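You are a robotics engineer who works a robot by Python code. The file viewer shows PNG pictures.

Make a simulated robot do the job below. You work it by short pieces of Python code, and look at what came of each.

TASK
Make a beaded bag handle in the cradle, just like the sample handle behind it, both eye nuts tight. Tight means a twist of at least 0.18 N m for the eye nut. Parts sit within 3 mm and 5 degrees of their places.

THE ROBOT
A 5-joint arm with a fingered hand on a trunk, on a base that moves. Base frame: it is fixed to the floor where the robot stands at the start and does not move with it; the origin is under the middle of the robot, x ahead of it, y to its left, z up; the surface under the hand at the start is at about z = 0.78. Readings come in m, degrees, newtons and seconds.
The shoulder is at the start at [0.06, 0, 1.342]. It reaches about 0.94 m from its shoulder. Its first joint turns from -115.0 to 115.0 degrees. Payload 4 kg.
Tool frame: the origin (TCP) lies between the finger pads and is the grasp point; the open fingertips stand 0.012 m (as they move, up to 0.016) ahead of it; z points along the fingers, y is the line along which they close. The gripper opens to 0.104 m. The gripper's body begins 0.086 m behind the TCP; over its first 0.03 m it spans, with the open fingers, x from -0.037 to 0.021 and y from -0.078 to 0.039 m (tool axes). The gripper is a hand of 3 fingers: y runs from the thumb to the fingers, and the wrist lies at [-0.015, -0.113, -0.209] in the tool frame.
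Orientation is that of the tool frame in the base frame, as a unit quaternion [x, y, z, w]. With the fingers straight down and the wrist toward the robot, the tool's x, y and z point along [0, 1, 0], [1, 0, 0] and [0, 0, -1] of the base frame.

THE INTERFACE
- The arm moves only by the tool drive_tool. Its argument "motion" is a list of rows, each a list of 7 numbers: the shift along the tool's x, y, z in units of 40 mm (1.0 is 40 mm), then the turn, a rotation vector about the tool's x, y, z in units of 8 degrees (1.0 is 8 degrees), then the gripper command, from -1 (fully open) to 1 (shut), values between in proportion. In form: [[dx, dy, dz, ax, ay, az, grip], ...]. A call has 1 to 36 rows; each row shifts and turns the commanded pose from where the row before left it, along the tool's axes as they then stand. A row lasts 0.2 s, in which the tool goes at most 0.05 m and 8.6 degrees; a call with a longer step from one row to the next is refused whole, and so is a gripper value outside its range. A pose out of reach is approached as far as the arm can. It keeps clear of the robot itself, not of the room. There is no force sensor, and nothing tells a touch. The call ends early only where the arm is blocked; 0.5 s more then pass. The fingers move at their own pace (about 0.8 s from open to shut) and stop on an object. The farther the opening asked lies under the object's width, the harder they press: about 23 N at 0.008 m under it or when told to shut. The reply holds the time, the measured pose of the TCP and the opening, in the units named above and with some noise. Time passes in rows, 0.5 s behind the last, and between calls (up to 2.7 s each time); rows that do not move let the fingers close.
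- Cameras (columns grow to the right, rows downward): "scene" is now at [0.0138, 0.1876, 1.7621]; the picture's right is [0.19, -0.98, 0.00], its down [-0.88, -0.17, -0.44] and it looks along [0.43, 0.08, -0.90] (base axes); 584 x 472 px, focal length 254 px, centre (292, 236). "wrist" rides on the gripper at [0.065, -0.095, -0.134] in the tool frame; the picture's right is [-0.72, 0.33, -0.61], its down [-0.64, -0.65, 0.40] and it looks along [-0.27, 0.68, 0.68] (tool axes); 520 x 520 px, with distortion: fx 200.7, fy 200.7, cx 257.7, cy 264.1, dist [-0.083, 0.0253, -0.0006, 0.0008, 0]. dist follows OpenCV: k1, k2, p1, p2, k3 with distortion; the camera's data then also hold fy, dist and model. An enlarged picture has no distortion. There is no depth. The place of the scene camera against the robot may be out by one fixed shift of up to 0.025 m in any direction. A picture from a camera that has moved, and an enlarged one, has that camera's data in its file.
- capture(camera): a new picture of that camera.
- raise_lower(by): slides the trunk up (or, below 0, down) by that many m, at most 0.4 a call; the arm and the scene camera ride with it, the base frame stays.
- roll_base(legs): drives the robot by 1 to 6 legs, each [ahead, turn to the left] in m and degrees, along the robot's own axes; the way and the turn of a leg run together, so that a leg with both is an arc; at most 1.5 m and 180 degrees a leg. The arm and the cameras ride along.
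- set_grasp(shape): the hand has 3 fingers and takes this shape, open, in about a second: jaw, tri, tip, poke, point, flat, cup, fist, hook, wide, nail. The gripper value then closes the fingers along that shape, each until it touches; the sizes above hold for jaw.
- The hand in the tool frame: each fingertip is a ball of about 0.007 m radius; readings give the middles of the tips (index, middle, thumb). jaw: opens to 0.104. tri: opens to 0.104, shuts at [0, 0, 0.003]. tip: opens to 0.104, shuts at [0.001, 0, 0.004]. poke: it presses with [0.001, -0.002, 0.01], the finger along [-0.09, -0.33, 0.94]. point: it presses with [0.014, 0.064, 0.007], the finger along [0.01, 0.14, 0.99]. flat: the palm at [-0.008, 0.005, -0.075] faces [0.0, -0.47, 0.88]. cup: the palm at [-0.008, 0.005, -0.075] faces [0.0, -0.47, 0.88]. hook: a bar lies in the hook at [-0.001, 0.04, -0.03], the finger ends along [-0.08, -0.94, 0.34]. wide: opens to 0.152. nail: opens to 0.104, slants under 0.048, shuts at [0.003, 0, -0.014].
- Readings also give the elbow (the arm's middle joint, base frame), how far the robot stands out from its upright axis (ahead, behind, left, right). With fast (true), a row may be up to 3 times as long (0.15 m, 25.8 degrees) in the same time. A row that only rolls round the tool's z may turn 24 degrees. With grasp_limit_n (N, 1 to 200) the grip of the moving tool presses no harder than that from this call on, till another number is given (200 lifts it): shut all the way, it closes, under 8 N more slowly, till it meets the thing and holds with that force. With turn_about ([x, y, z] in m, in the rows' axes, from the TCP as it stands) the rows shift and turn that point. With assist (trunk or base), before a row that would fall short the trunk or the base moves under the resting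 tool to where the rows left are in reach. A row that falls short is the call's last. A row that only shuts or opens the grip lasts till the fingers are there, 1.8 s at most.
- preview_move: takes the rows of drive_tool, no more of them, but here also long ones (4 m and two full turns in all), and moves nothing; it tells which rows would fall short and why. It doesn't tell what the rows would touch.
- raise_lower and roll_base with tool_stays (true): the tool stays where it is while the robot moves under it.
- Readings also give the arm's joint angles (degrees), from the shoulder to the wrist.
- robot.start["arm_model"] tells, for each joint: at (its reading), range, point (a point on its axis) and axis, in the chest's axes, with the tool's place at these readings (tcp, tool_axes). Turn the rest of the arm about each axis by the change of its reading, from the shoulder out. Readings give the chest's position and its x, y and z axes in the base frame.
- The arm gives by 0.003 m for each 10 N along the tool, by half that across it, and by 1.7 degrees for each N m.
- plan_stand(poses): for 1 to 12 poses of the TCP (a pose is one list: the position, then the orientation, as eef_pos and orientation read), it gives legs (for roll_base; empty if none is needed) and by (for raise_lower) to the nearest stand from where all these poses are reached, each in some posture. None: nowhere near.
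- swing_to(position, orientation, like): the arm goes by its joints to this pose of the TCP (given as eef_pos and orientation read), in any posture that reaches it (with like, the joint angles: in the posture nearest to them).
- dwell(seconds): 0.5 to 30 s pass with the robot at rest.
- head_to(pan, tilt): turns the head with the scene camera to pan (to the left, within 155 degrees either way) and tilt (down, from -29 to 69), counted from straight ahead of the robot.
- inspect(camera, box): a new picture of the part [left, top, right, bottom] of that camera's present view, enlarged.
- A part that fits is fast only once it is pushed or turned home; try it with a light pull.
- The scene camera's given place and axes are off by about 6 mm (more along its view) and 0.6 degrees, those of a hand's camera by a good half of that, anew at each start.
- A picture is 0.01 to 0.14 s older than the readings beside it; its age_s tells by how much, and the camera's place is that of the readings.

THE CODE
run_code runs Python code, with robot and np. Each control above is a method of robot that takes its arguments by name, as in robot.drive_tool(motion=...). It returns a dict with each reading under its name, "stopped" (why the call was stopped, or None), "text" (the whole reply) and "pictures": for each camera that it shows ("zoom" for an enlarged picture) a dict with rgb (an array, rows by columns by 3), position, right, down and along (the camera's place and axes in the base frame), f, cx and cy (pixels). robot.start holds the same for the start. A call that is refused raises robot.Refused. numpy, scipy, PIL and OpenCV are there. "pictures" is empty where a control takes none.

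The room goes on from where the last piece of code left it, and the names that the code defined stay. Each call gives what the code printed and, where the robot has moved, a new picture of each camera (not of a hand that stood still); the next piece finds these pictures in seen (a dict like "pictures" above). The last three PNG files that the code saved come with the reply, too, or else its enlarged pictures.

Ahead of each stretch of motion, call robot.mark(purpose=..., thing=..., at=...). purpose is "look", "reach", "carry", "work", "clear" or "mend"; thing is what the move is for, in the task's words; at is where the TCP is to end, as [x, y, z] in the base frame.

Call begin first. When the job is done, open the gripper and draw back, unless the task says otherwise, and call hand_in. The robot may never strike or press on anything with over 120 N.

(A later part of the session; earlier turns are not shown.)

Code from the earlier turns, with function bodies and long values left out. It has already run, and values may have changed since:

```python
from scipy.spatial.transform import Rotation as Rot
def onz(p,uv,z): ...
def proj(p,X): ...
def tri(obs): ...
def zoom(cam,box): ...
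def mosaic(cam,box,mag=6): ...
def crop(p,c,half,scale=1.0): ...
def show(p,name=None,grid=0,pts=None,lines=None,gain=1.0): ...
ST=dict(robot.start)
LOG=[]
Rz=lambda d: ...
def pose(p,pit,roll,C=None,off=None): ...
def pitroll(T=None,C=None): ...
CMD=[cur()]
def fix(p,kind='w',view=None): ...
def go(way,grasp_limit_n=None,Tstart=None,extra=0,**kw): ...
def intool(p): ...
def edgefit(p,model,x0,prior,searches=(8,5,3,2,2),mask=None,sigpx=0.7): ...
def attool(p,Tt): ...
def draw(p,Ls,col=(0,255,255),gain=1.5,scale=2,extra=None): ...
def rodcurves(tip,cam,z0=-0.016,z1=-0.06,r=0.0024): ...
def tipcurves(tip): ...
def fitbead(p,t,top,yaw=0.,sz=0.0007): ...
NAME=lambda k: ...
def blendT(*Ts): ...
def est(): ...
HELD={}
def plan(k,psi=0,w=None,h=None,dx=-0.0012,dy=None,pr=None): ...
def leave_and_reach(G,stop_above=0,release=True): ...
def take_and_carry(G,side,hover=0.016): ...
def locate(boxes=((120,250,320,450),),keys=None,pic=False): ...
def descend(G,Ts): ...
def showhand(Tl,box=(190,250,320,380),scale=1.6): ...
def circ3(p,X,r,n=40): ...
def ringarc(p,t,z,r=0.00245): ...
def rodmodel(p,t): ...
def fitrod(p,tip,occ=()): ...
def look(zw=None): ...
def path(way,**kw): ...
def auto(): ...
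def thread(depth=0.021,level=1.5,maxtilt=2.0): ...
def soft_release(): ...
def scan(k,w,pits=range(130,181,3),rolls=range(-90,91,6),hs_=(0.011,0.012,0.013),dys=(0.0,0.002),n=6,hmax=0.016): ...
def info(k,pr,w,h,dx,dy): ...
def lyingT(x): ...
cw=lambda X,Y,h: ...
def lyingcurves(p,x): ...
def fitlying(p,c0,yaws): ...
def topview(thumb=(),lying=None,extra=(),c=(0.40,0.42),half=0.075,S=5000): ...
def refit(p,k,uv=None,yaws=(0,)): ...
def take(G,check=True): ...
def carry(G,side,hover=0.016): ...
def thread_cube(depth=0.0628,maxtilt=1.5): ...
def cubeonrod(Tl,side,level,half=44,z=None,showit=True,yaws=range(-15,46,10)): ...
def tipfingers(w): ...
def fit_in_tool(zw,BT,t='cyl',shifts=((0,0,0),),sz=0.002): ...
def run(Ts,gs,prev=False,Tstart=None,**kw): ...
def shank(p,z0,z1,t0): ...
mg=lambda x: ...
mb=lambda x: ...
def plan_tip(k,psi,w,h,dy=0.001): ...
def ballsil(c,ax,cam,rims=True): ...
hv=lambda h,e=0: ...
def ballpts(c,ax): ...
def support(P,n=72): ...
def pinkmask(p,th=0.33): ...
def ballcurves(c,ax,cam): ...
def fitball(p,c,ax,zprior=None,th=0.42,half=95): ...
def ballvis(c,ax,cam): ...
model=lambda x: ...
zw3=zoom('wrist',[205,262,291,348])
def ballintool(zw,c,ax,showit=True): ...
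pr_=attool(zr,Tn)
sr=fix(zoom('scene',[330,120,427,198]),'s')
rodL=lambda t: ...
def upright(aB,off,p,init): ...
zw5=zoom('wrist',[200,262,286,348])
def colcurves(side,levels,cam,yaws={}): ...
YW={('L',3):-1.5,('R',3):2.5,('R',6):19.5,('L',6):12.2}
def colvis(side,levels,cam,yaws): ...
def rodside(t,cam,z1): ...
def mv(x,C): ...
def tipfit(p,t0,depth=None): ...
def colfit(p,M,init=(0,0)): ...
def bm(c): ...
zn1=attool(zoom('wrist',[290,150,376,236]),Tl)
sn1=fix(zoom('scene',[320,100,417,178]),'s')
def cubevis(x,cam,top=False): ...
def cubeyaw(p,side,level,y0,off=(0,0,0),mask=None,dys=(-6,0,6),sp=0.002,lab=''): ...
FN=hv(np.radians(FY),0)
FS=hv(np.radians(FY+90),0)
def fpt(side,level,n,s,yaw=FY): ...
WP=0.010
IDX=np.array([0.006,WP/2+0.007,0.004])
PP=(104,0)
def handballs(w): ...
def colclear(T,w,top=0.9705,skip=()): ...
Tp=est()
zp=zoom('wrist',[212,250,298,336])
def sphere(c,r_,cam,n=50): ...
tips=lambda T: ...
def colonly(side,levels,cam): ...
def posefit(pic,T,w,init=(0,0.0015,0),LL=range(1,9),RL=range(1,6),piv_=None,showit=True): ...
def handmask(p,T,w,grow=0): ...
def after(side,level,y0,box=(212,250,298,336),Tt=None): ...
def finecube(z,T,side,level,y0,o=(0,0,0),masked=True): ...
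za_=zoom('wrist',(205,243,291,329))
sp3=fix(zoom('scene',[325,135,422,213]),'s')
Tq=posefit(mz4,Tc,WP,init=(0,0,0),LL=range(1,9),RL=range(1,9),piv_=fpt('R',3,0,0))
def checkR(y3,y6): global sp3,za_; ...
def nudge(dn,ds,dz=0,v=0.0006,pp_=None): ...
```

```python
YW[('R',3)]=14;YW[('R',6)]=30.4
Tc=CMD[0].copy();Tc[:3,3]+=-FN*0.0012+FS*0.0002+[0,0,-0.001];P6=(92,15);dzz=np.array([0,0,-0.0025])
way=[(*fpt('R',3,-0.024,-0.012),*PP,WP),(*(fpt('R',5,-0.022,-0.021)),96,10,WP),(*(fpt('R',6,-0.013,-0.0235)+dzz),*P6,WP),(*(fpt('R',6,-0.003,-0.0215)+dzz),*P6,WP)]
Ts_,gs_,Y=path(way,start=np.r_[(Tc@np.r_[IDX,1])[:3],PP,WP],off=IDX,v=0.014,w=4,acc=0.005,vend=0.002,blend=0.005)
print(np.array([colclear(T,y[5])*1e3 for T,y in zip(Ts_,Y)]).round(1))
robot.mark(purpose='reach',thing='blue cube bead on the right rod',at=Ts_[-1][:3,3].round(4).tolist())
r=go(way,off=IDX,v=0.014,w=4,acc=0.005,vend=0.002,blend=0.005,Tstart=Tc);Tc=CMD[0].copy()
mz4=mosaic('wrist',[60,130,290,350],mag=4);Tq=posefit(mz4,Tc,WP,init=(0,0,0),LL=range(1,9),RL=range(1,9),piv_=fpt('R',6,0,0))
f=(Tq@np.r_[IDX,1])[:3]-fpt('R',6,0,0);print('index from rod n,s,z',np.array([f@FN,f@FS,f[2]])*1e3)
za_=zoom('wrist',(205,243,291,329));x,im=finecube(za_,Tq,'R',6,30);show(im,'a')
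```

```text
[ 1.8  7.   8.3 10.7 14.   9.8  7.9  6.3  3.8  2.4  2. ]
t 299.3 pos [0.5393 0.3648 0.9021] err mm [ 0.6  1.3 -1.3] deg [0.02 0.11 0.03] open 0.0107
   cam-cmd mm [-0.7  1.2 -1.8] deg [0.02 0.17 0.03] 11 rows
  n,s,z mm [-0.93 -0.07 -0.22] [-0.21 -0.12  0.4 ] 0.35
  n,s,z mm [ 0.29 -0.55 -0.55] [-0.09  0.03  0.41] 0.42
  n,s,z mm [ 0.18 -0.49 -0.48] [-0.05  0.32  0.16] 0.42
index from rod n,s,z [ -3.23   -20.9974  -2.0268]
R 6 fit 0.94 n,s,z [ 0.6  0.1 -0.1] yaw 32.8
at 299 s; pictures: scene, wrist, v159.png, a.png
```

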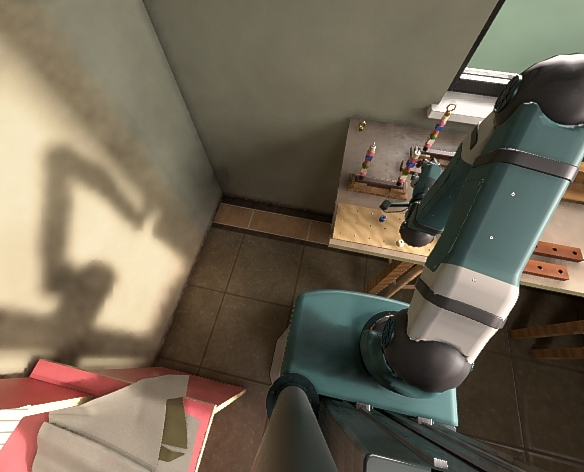

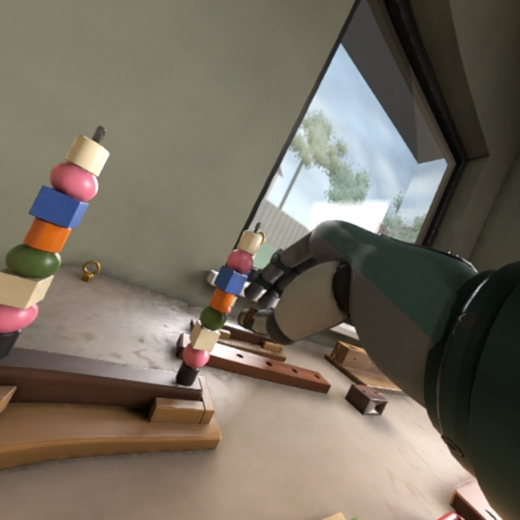

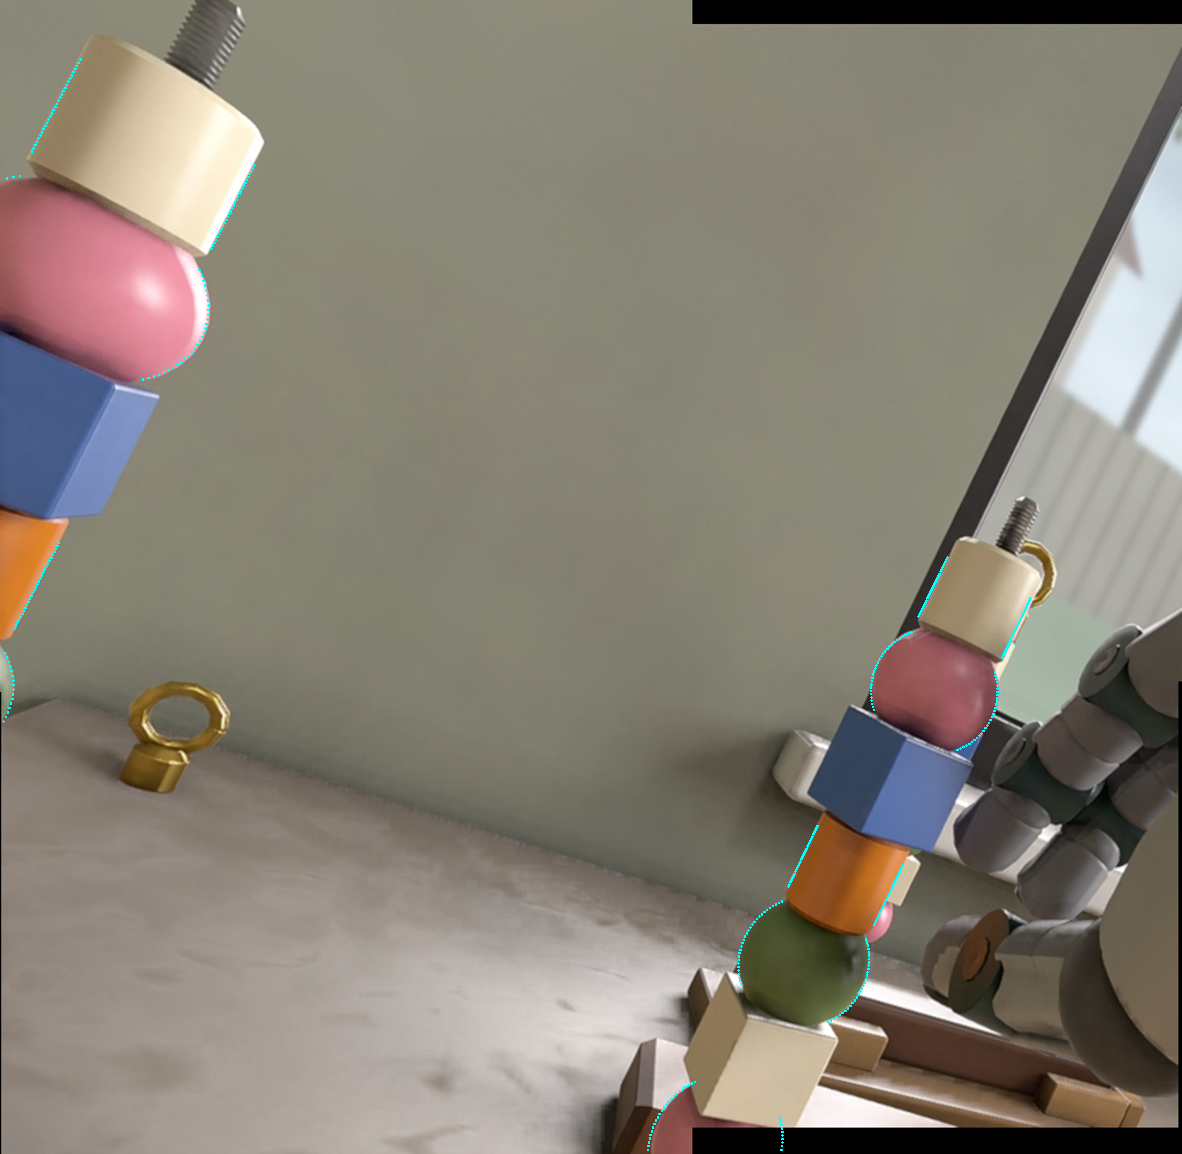

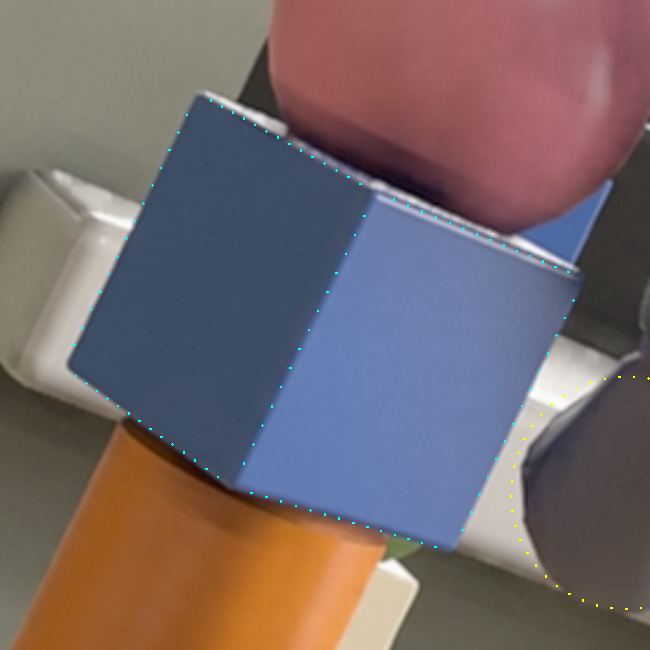

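```python
robot.mark(purpose='work',thing='blue cube bead on the right rod: turn it square',at=pose(fpt('R',6,-0.0065,-0.0162)+dzz,*P6,off=IDX)[0][:3,3].round(4).tolist())
r=go([(*(fpt('R',6,-0.003,-0.0178)+dzz),*P6,WP),(*(fpt('R',6,-0.0066,-0.0161)+dzz),*P6,WP)],off=IDX,v=0.0014,acc=0.001,vend=0.0005,blend=0.001,Tstart=Tq)
def check6(y6):
    global za_,sp3
    Tc=CMD[0].copy();za_=zoom('wrist',(195,245,281,331));p=attool(za_,Tc);M=colonly('R',(4,5,7),p['position']);r_,d_=np.array(p['right']),np.array(p['down'])
    x,q_=edgefit(p,lambda x:[c+r_*x[0]+d_*x[1] for c in M],[0,0],lambda x:x/0.003,searches=(9,5,2,2));o=r_*x[0]+d_*x[1];print('column n,s,z',(np.array([o@FN,o@FS,o[2]])*1e3).round(1))
    x,im=finecube(za_,Tc,'R',6,y6,o=o);show(im,'a')
    sp3=fix(zoom('scene',[360,130,457,208]),'s');show(np.hstack([cubeyaw(sp3,'R',3,14,sp=0.001)[1],cubeyaw(sp3,'R',6,y6,sp=0.001)[1]]),'b')
check6(19)
```

```text
t 301.0 pos [0.5334 0.3691 0.9015] err mm [-0.5  1.3 -1.9] deg [0.   0.27 0.18] open 0.0107
   cam-cmd mm [ 0.4  1.  -1.7] deg [0.12 0.08 0.15] 8 rows
column n,s,z [-0.2 -0.4  0.5]
R 6 fit 0.78 n,s,z [0.1 0.  0.6] yaw 26.8
 R 3 fit 0.94 off [0.1 0.3 0.1] yaw 16.8
 R 6 fit 0.94 off [ 0.1  0.5 -0.2] yaw 29.7
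at 301 s; pictures: scene, wrist, a.png, b.png
```

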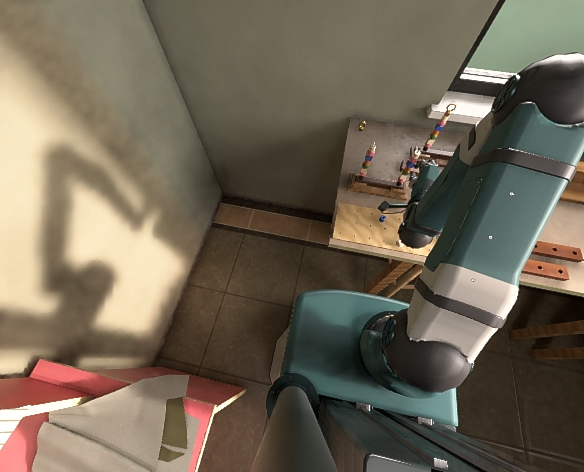

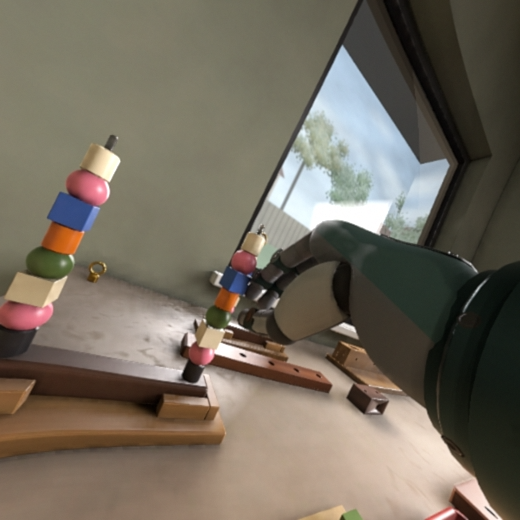

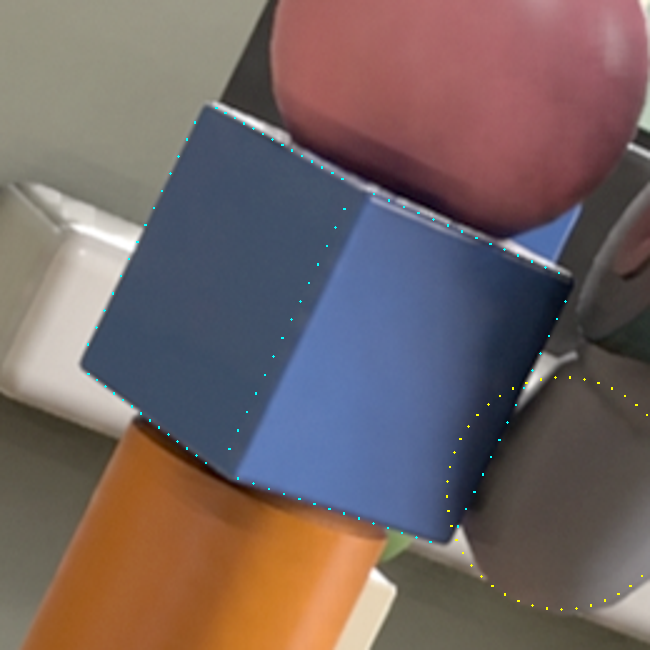

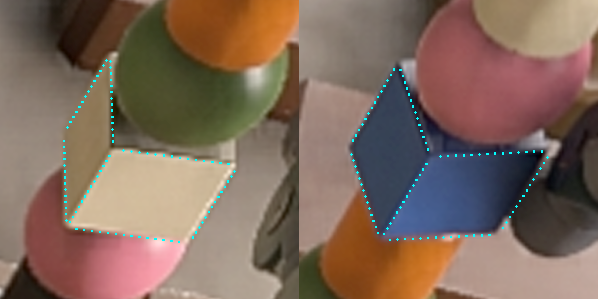

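```python
nudge(-0.0016,0.0019,v=0.0008);check6(17)
```

```text
t 302.1 pos [0.5317 0.3698 0.9006] err mm [-0.2  0.6 -2.8] deg [0.   0.27 0.01] open 0.0107
   cam-cmd mm [ 0.2  0.6 -1.4] deg [0.01 0.1  0.04] 5 rows
moved n,s,z [-1.5  1.1 -0.9]
column n,s,z [-0.  -0.1  0.5]
R 6 fit 0.83 n,s,z [0.3 0.3 0.6] yaw 20.3
 R 3 fit 0.94 off [0.1 0.3 0.1] yaw 16.0
 R 6 fit 0.93 off [0.3 0.5 0.1] yaw 20.3
at 302 s; pictures: scene, wrist, a.png, b.png
```

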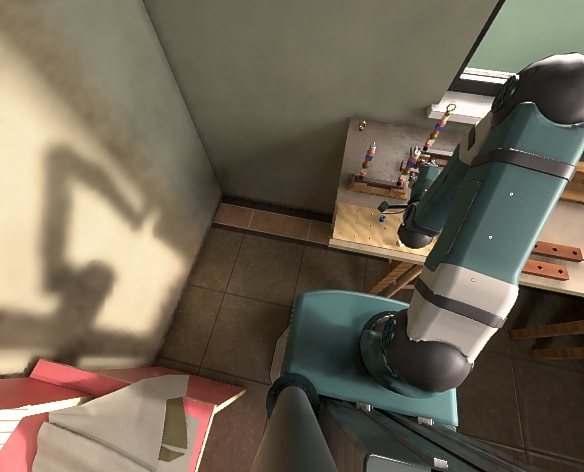

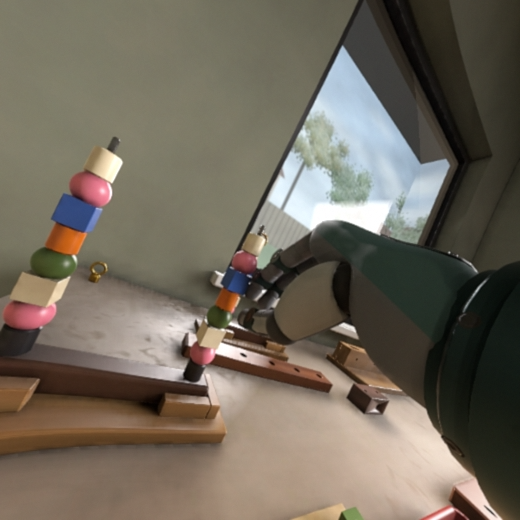

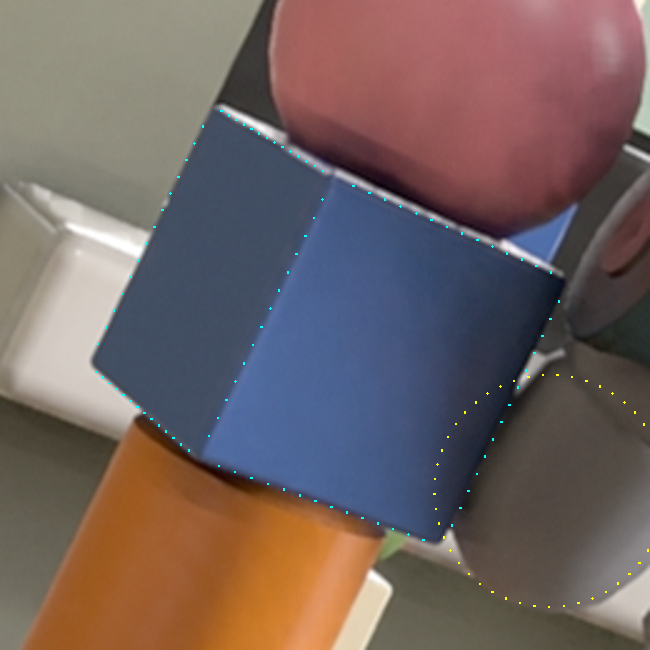

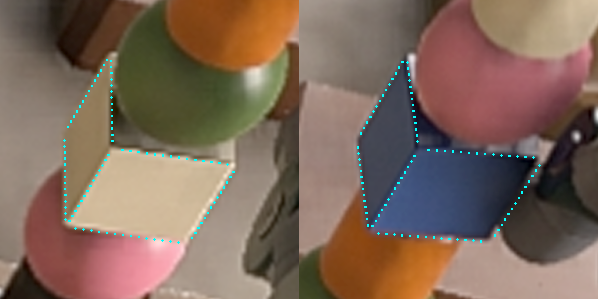

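```python
nudge(-0.0009,0.0011,v=0.0006);check6(15)
```

```text
t 303.3 pos [0.5319 0.3704 0.9006] err mm [ 1.1  0.4 -2.8] deg [-0.02  0.13  0.15] open 0.0107
   cam-cmd mm [ 0.3  0.4 -2.4] deg [0.19 0.14 0.17] 4 rows
moved n,s,z [0.3 0.5 0. ]
column n,s,z [-0.1 -0.2  0.1]
R 6 fit 0.77 n,s,z [ 0.5 -0.2  0.2] yaw 7.1
 R 3 fit 0.99 off [0.1 0.2 0.1] yaw 14.8
 R 6 fit 0.87 off [0.3 0.6 0.3] yaw 4.0
at 303 s; pictures: scene, wrist, a.png, b.png
```

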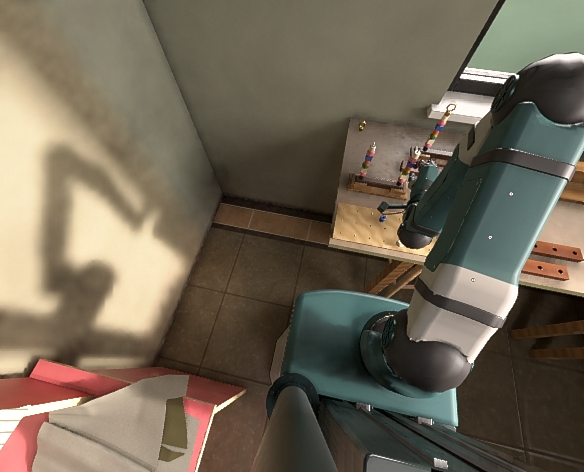

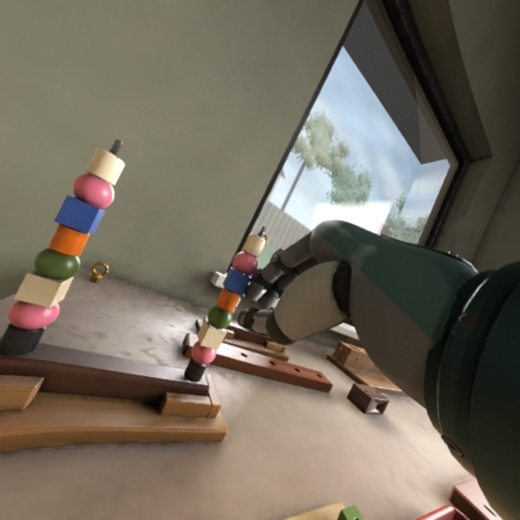

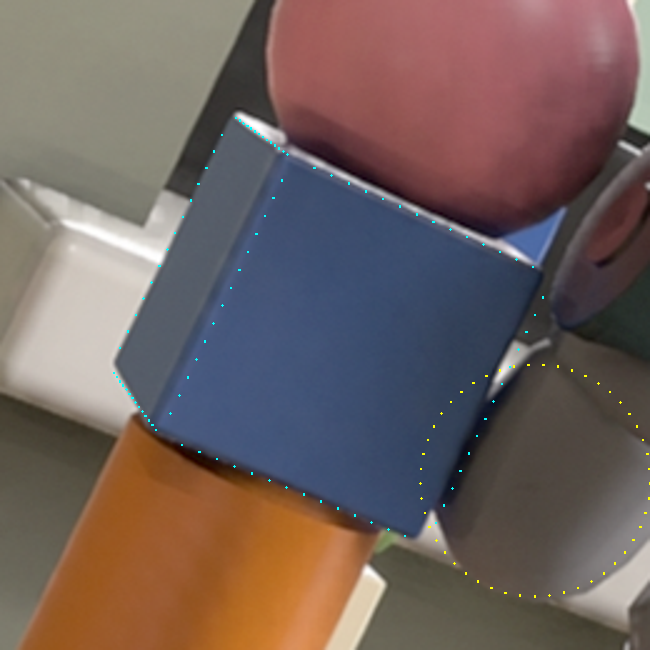

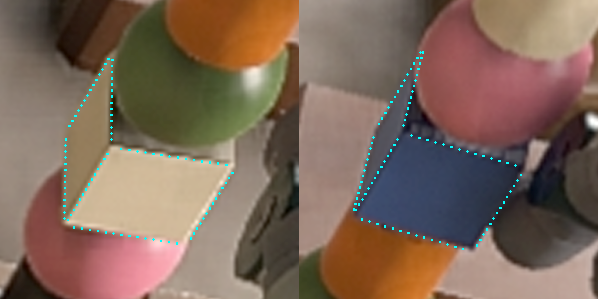

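```python
nudge(0.0017,-0.0002,v=0.0006);check6(12)
```

```text
t 304.2 pos [0.5323 0.3714 0.9013] err mm [-0.2  1.2 -2.1] deg [0.01 0.32 0.08] open 0.0107
   cam-cmd mm [ 0.1  0.6 -1.7] deg [0.1  0.06 0.15] 4 rows
moved n,s,z [0.6 0.9 0.7]
column n,s,z [-0.2 -0.4  0.2]
R 6 fit 0.82 n,s,z [ 0.9 -0.5  0.4] yaw 5.2
 R 3 fit 0.98 off [0.3 0.3 0.3] yaw 14.8
 R 6 fit 0.89 off [0.6 0.8 0.7] yaw 3.5
at 304 s; pictures: scene, wrist, a.png, b.png
```

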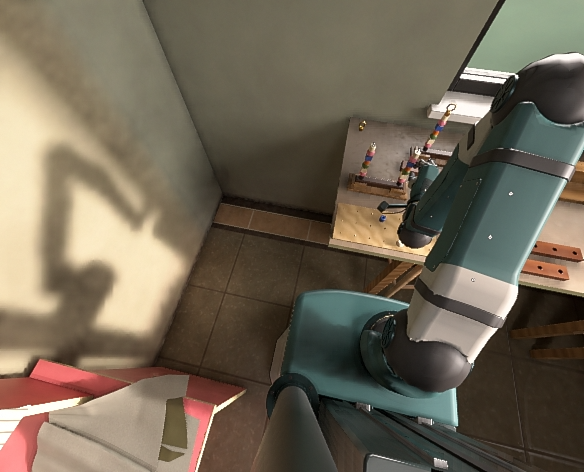

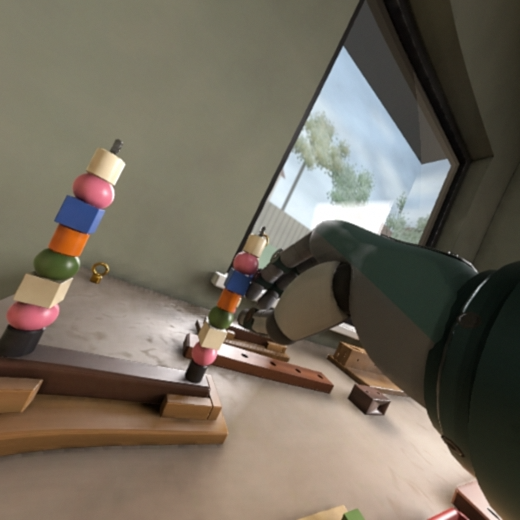

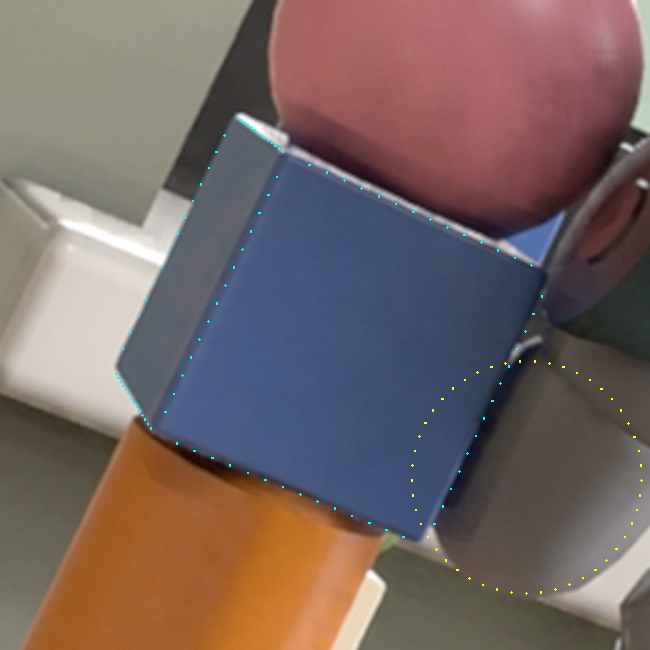

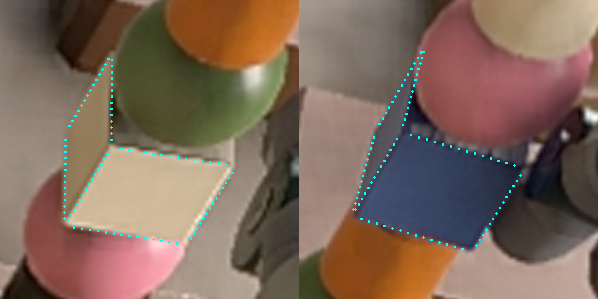

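```python
nudge(0.0022,0.0,v=0.0008);check6(10)
```

```text
t 305.3 pos [0.534  0.371  0.9006] err mm [-0.6  0.2 -2.8] deg [0.01 0.32 0.04] open 0.0107
   cam-cmd mm [ 1.   0.5 -2.9] deg [0.1  0.22 0.18] 5 rows
moved n,s,z [ 1.6 -0.8 -0.7]
column n,s,z [-0.1 -0.2  0.5]
R 6 fit 0.8 n,s,z [0.5 0.  0.6] yaw 5.4
 R 3 fit 0.99 off [0.1 0.3 0.1] yaw 14.9
 R 6 fit 0.88 off [0.4 0.5 0.3] yaw 6.4
at 305 s; pictures: scene, wrist, a.png, b.png
```

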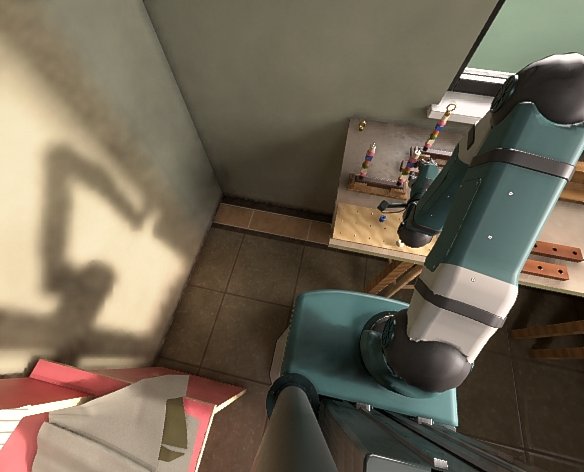

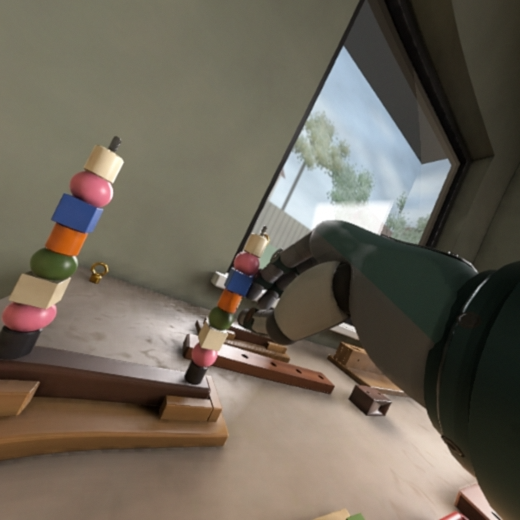

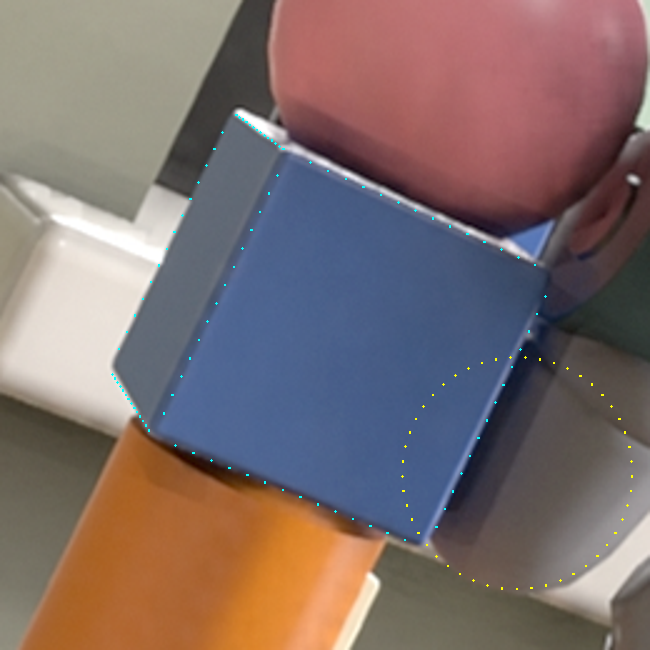

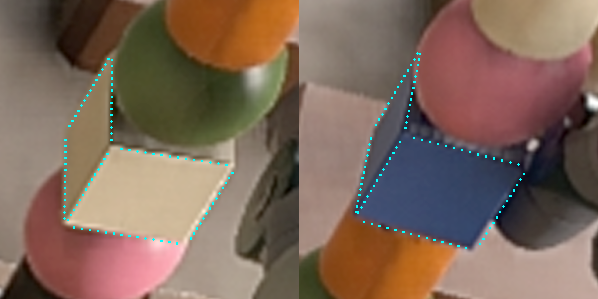

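```python
nudge(0.002,0.0001,v=0.0008);check6(12)
```

```text
t 306.2 pos [0.5356 0.3715 0.9016] err mm [-1.   0.2 -1.8] deg [0.2  0.2  0.15] open 0.0107
   cam-cmd mm [-0.9  0.7 -1.4] deg [0.21 0.09 0.05] 4 rows
moved n,s,z [1.7 0.1 1. ]
column n,s,z [0.  0.1 0.1]
R 6 fit 0.81 n,s,z [1.2 0.2 0.2] yaw 11.4
 R 3 fit 0.98 off [0.3 0.2 0.3] yaw 15.0
 R 6 fit 0.89 off [0.4 0.4 0.2] yaw 13.4
at 306 s; pictures: scene, wrist, a.png, b.png
```

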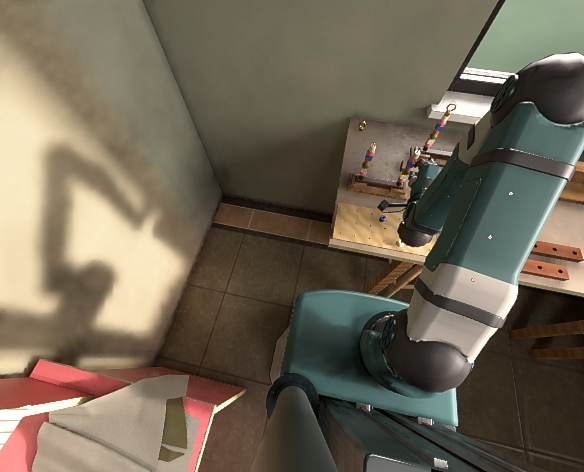

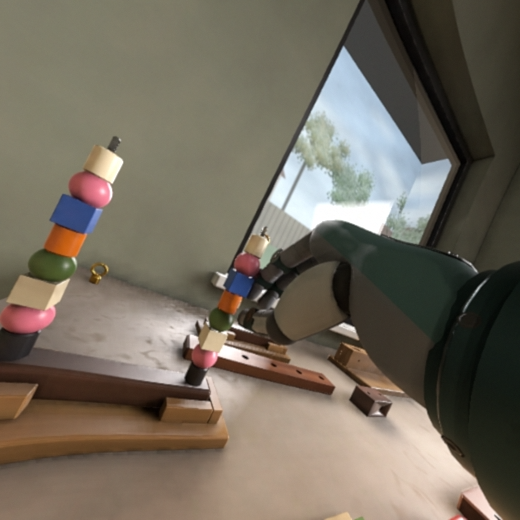

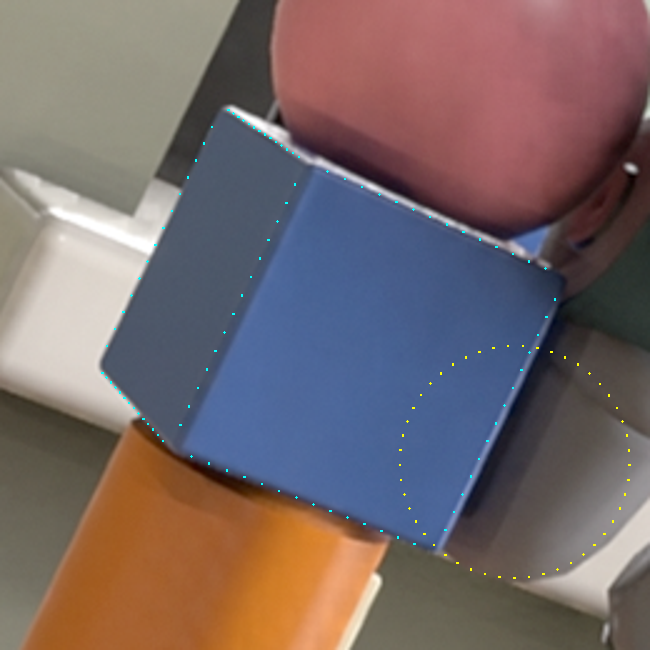

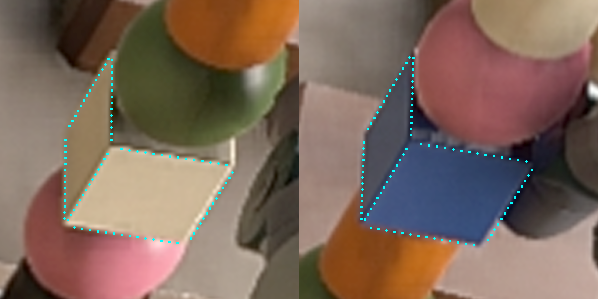

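```python
YW[('R',3)]=15;YW[('R',6)]=13.8
NG=dict(rc=0.0074,hc=0.0128,hr=0.0262,R=0.0105,rw=0.0024)
def nutT(x):
    T=np.eye(4);T[:3,:3]=Rot.from_rotvec([x[3],x[4],0]).as_matrix()@Rz(np.degrees(x[5]));T[:3,3]=x[:3];return T
def nutcurves(T,cam,g=None,a0=-0.85,a1=np.pi+0.85):
    """nut frame: origin in the middle of the foot, z up, x in the ring's plane"""
    g=g or NG;o=(np.linalg.inv(T)@np.r_[cam,1])[:3];C=[]
    for sg,(b0,b1) in((1,(a0,a1)),(-1,(a0-0.3,a1+0.3))):
        a=np.linspace(b0,b1,48);P=np.c_[g['R']*np.cos(a),0*a,g['hr']+g['R']*np.sin(a)];t=np.c_[-np.sin(a),0*a,np.cos(a)];n=np.cross(t,P-o);n/=np.linalg.norm(n,axis=1)[:,None]
        n*=np.sign((n*np.c_[np.cos(a),0*a,np.sin(a)]).sum(1))[:,None];C.append(P+sg*g['rw']*n)
    az=np.arctan2(o[1],o[0]);b=np.arccos(g['rc']/np.hypot(o[0],o[1]));a=az+np.linspace(-b,b,20)*0.92
    for z in(0,g['hc']): C.append(np.c_[g['rc']*np.cos(a),g['rc']*np.sin(a),np.full(20,z)])
    for s in(1,-1): C.append(np.c_[np.full(12,g['rc']*np.cos(az+s*b)),np.full(12,g['rc']*np.sin(az+s*b)),np.linspace(0.001,g['hc']-0.001,12)])
    return [c@T[:3,:3].T+T[:3,3] for c in C]
zq=attool(zoom('wrist',[57,228,143,314]),est())
views=[(pr_,(545/1.6,78/1.6)),(sr,(308/1.6,45/1.6)),(zn1,(375/2,318/2)),(sn1,(510/2,297/2)),(attool(zp,Tp),(148/1.8,123/1.8))]
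X,e=tri(views);print(X,np.round(e,4))
ims=[];X0=X-[0,0,NG['hr']]
for p,uv in views+[(zq,None)]:
    u=proj(p,X-[0,0,0.007]);hw=np.linalg.norm(proj(p,X-[0,0,0.007]+np.array(p['right'])*0.026)-u);ims.append(draw(crop(p,u,hw,170/hw),nutcurves(nutT(np.r_[X0,0,0,np.radians(110)]),p['position']),scale=1,gain=1.3)[:339,:339])
show(np.vstack([np.hstack(ims[:3]),np.hstack(ims[3:])]),'a')
```

```text
[0.7715 0.592  0.8057] [0.0017 0.0011 0.0011 0.0014 0.0012]
at 306 s; pictures: a.png
```

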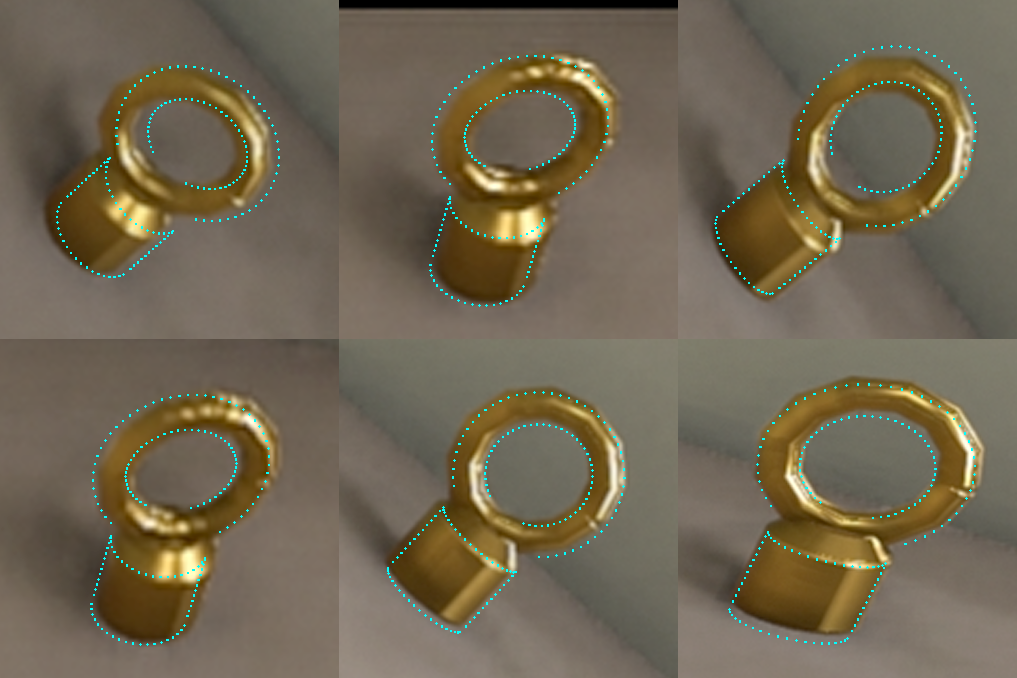

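```python
keys=list(NG);ims=[];RES=[]
for p in [v[0] for v in views]+[zq]:
    dv=X0-p['position'];dv/=np.linalg.norm(dv);e1=np.cross(dv,[0,0,1.]);e1/=np.linalg.norm(e1);e2=np.cross(dv,e1);g0=np.array([NG[k] for k in keys])
    def model(x): return nutcurves(nutT(np.r_[X0+e1*x[0]+e2*x[1],0,0,x[3]]),p['position'],dict(zip(keys,g0+np.r_[x[2],x[4:]*0.1])))
    u=proj(p,X-[0,0,0.007]);hw=np.linalg.norm(proj(p,X-[0,0,0.007]+np.array(p['right'])*0.026)-u);q=crop(p,u,hw,110/hw);best=None
    for y in(104,116):
        for sh in((0,0),(1,0),(-1,0),(0,1),(0,-1)):
            x,q_=edgefit(q,model,np.r_[sh[0]*0.0012,sh[1]*0.0012,0,np.radians(y),0,0,0,0],lambda x:np.r_[x[:2]/0.003,x[2]/0.0007,x[4:]/0.007,(x[3]-1.92)/0.5],searches=(7,5,3,2))
            if best is None or q_>best[1]: best=(x,q_)
    x,q_=best;g=g0+np.r_[x[2],x[4:]*0.1];print(round(q_,2),'yaw',np.degrees(x[3]).round(1),(g*1e3).round(2));RES.append((p,proj(p,X0+e1*x[0]+e2*x[1]+[0,0,g[2]]),g,x[3],q_))
    ims.append(draw(q,model(x),scale=1.55,gain=1.3)[:339,:339])
show(np.vstack([np.hstack(ims[:3]),np.hstack(ims[3:])]),'a');print(tri([(r_[0],r_[1]) for r_ in RES]))
```

```text
0.72 yaw 117.1 [ 7.59 12.75 25.52 10.74  2.38]
0.72 yaw 116.3 [ 7.68 11.53 25.41 10.66  2.25]
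0.82 yaw 111.4 [ 7.7 12.  25.4 10.5  2.3]
0.69 yaw 115.2 [ 7.69 11.58 25.27 10.55  2.21]
0.87 yaw 112.1 [ 7.73 12.04 25.56 10.55  2.42]
0.91 yaw 113.2 [ 7.68 12.01 25.52 10.68  2.4 ]
(array([0.7704, 0.5919, 0.806 ]), [np.float64(0.0018324218338077855), np.float64(0.0010557574309821363), np.float64(0.0013712471687223472), np.float64(0.001013962044764204), np.float64(0.0008321474429006573), np.float64(0.0009714543965400559)])
at 306 s; pictures: a.png
```

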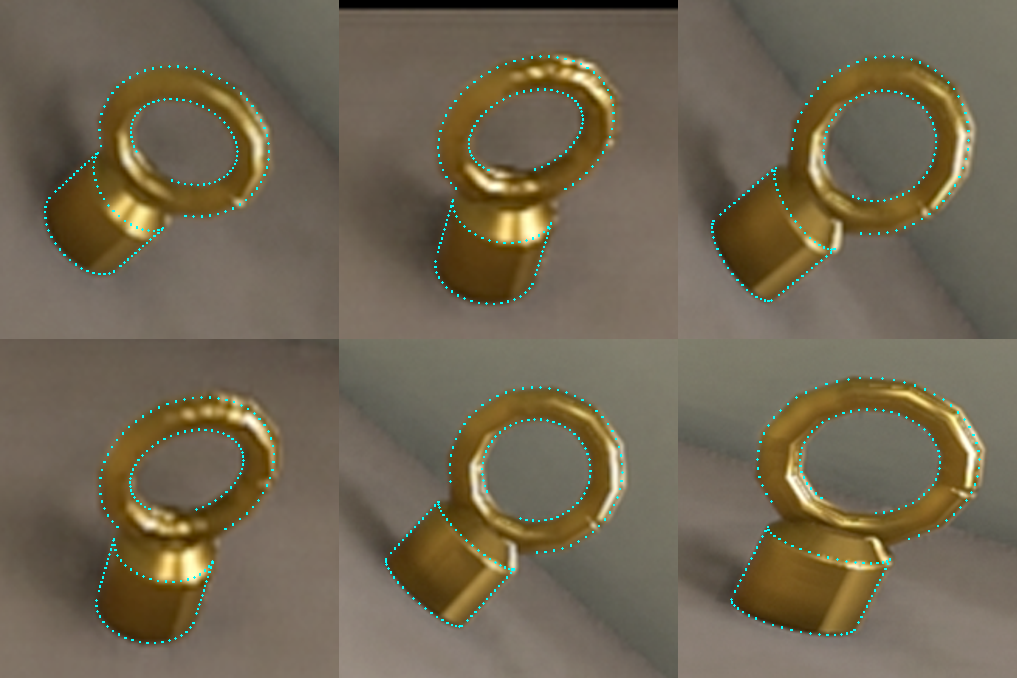

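```python
NG.update(rc=0.0077,hc=0.012,hr=0.0255,R=0.0106,rw=0.0024);NUT1=np.array([0.7705,0.592,0.7807]);NY1=114.
def toolview(z,c=(0,0,0.0),half=0.028,n=460):
    q=intool(z);u=proj(q,np.array(c,float));hw=half/0.176*q['f'];return crop(q,u,hw,n/2/hw)
ims=[]
for z,ft in[(zp,[[0.0058,0.0118,0.0047],[-0.0108,0.0123,0.0038],[-0.0002,-0.0118,0.0014]]),(HELD['pic'],[[0.0054,0.0129,0.0043],[-0.0113,0.01,0.0022],[0,-0.0122,0.0026]]),(zw3,[[0.0064,0.0155,0.0038],[-0.0104,0.0141,0.0043],[-0.0003,-0.0143,0.0022]]),(zw5,[[0.0051,0.0136,0.0038],[-0.0095,0.0126,0.0041],[-0.0002,-0.0147,0.0036]])]:
    q=toolview(z,(-0.003,0.006,-0.004));ims.append(draw(q,[sphere(np.array(f),0.007,q['position']) for f in ft],scale=1.2,gain=1.5)[:550,:550])
show(np.vstack([np.hstack(ims[:2]),np.hstack(ims[2:])]),'a')
for l in LOG:
    if l.get('shape')=='tip': print(l['t'],l['opening'],(np.array(l['fingertips'])*1e3).round(1).tolist(),l['eef_pos'])
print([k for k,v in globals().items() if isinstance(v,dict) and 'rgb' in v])
```

```text
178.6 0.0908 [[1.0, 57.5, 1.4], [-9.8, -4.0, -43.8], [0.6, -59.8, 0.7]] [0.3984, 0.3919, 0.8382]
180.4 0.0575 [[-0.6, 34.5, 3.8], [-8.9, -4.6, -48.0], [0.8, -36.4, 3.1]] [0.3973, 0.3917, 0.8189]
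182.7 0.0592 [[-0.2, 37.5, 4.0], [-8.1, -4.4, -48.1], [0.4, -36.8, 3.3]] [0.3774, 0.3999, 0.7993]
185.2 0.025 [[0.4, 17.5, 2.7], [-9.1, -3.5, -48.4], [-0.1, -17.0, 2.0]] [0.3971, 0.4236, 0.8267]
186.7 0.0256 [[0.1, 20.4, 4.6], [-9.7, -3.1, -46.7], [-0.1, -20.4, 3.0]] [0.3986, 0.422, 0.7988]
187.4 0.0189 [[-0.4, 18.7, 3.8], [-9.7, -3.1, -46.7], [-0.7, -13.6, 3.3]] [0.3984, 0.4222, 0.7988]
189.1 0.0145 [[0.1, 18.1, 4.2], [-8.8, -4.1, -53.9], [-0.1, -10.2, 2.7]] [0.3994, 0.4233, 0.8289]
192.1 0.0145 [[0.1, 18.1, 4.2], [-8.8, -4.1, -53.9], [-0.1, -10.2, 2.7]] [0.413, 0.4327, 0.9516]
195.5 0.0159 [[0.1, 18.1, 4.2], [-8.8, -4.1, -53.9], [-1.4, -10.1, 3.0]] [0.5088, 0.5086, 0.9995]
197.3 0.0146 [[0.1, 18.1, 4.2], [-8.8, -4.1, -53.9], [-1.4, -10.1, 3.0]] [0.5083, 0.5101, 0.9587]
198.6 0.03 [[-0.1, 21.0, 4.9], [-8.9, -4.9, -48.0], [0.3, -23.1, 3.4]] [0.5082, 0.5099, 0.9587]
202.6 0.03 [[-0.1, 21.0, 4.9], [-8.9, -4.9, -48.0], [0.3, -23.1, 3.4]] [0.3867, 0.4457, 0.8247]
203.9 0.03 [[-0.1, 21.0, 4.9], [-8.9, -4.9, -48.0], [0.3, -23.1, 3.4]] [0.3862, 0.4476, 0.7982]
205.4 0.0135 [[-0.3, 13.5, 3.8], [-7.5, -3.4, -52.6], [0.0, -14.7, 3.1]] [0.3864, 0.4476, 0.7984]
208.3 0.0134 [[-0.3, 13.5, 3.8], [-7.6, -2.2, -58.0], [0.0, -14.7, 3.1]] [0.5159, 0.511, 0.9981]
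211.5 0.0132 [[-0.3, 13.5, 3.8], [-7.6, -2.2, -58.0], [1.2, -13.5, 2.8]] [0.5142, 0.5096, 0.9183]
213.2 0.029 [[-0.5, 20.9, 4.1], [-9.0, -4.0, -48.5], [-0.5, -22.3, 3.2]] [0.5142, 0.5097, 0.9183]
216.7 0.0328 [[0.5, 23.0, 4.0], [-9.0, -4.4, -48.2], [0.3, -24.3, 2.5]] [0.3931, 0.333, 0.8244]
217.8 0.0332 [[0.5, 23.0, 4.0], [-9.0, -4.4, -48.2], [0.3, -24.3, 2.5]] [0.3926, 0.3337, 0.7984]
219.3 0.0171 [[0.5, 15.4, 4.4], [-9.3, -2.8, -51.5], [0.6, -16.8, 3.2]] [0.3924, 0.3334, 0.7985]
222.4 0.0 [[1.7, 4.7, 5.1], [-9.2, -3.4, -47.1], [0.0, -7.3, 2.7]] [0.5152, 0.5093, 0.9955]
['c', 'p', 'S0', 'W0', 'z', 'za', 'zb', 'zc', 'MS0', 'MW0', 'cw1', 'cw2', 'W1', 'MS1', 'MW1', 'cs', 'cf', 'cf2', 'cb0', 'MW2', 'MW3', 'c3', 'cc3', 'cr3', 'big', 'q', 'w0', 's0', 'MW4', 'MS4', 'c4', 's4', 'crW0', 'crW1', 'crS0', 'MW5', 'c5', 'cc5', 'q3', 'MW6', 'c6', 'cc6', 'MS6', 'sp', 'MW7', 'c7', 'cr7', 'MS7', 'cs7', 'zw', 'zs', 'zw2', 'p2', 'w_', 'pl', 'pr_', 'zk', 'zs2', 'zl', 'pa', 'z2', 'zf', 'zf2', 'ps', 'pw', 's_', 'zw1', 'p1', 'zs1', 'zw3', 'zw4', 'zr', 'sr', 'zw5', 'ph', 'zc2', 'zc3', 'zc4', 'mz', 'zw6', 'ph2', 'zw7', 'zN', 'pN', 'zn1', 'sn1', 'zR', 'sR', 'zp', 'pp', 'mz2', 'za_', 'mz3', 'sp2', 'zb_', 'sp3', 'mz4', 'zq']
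at 306 s; pictures: a.png
```

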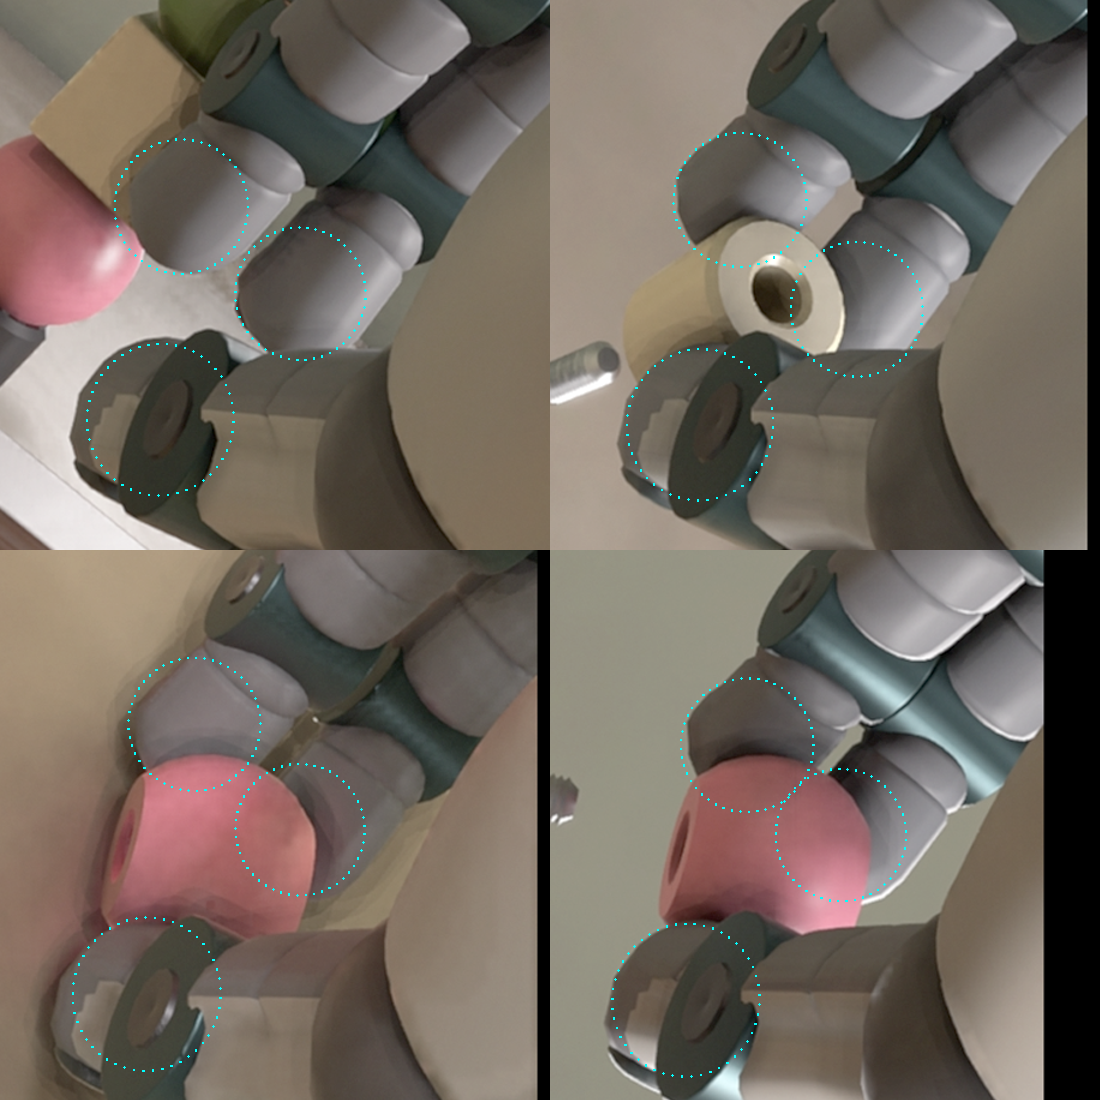

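```python
NN_=np.array([0.973,0.23,0]);SS_=np.array([-0.23,0.973,0])
for nm,uv in[('corner',(365/2,210/2)),('back edge',(1160/2,325/2)),('left edge',(245/2,900/2))]:
    X=onz(sn1,uv,0.781);print(nm,X.round(3),round(X@NN_,3),round(X@SS_,3))
print('nut',NUT1@NN_,NUT1@SS_)
ps=fix(robot.capture(camera='scene')['pictures']['scene'],'s')
for uv in[(223,200),(280,210),(330,218),(222,204),(330,224)]:
    X=onz(ps,uv,0);print('floor',uv,X.round(3),round(X@NN_,3))
zz=fix(zoom('scene',[200,100,400,262]),'s');show(draw(zz,[np.array([NN_*n+SS_*s for s in np.linspace(0.2,1.2,60)]) for n in(0.9,0.95,1.0)],scale=2,gain=1.6),'a')
```

```text
corner [0.821 0.652 0.781] 0.949 0.446
back edge [0.885 0.398 0.781] 0.952 0.184
left edge [0.53  0.582 0.781] 0.649 0.445
nut 0.8858564999999999 0.39880099999999996
floor (223, 200) [0.618 1.356 0.   ] 0.913
floor (280, 210) [0.721 0.958 0.   ] 0.921
floor (330, 218) [0.813 0.624 0.   ] 0.934
floor (222, 204) [0.587 1.344 0.   ] 0.88
floor (330, 224) [0.77  0.607 0.   ] 0.889
at 306 s; pictures: a.png
```

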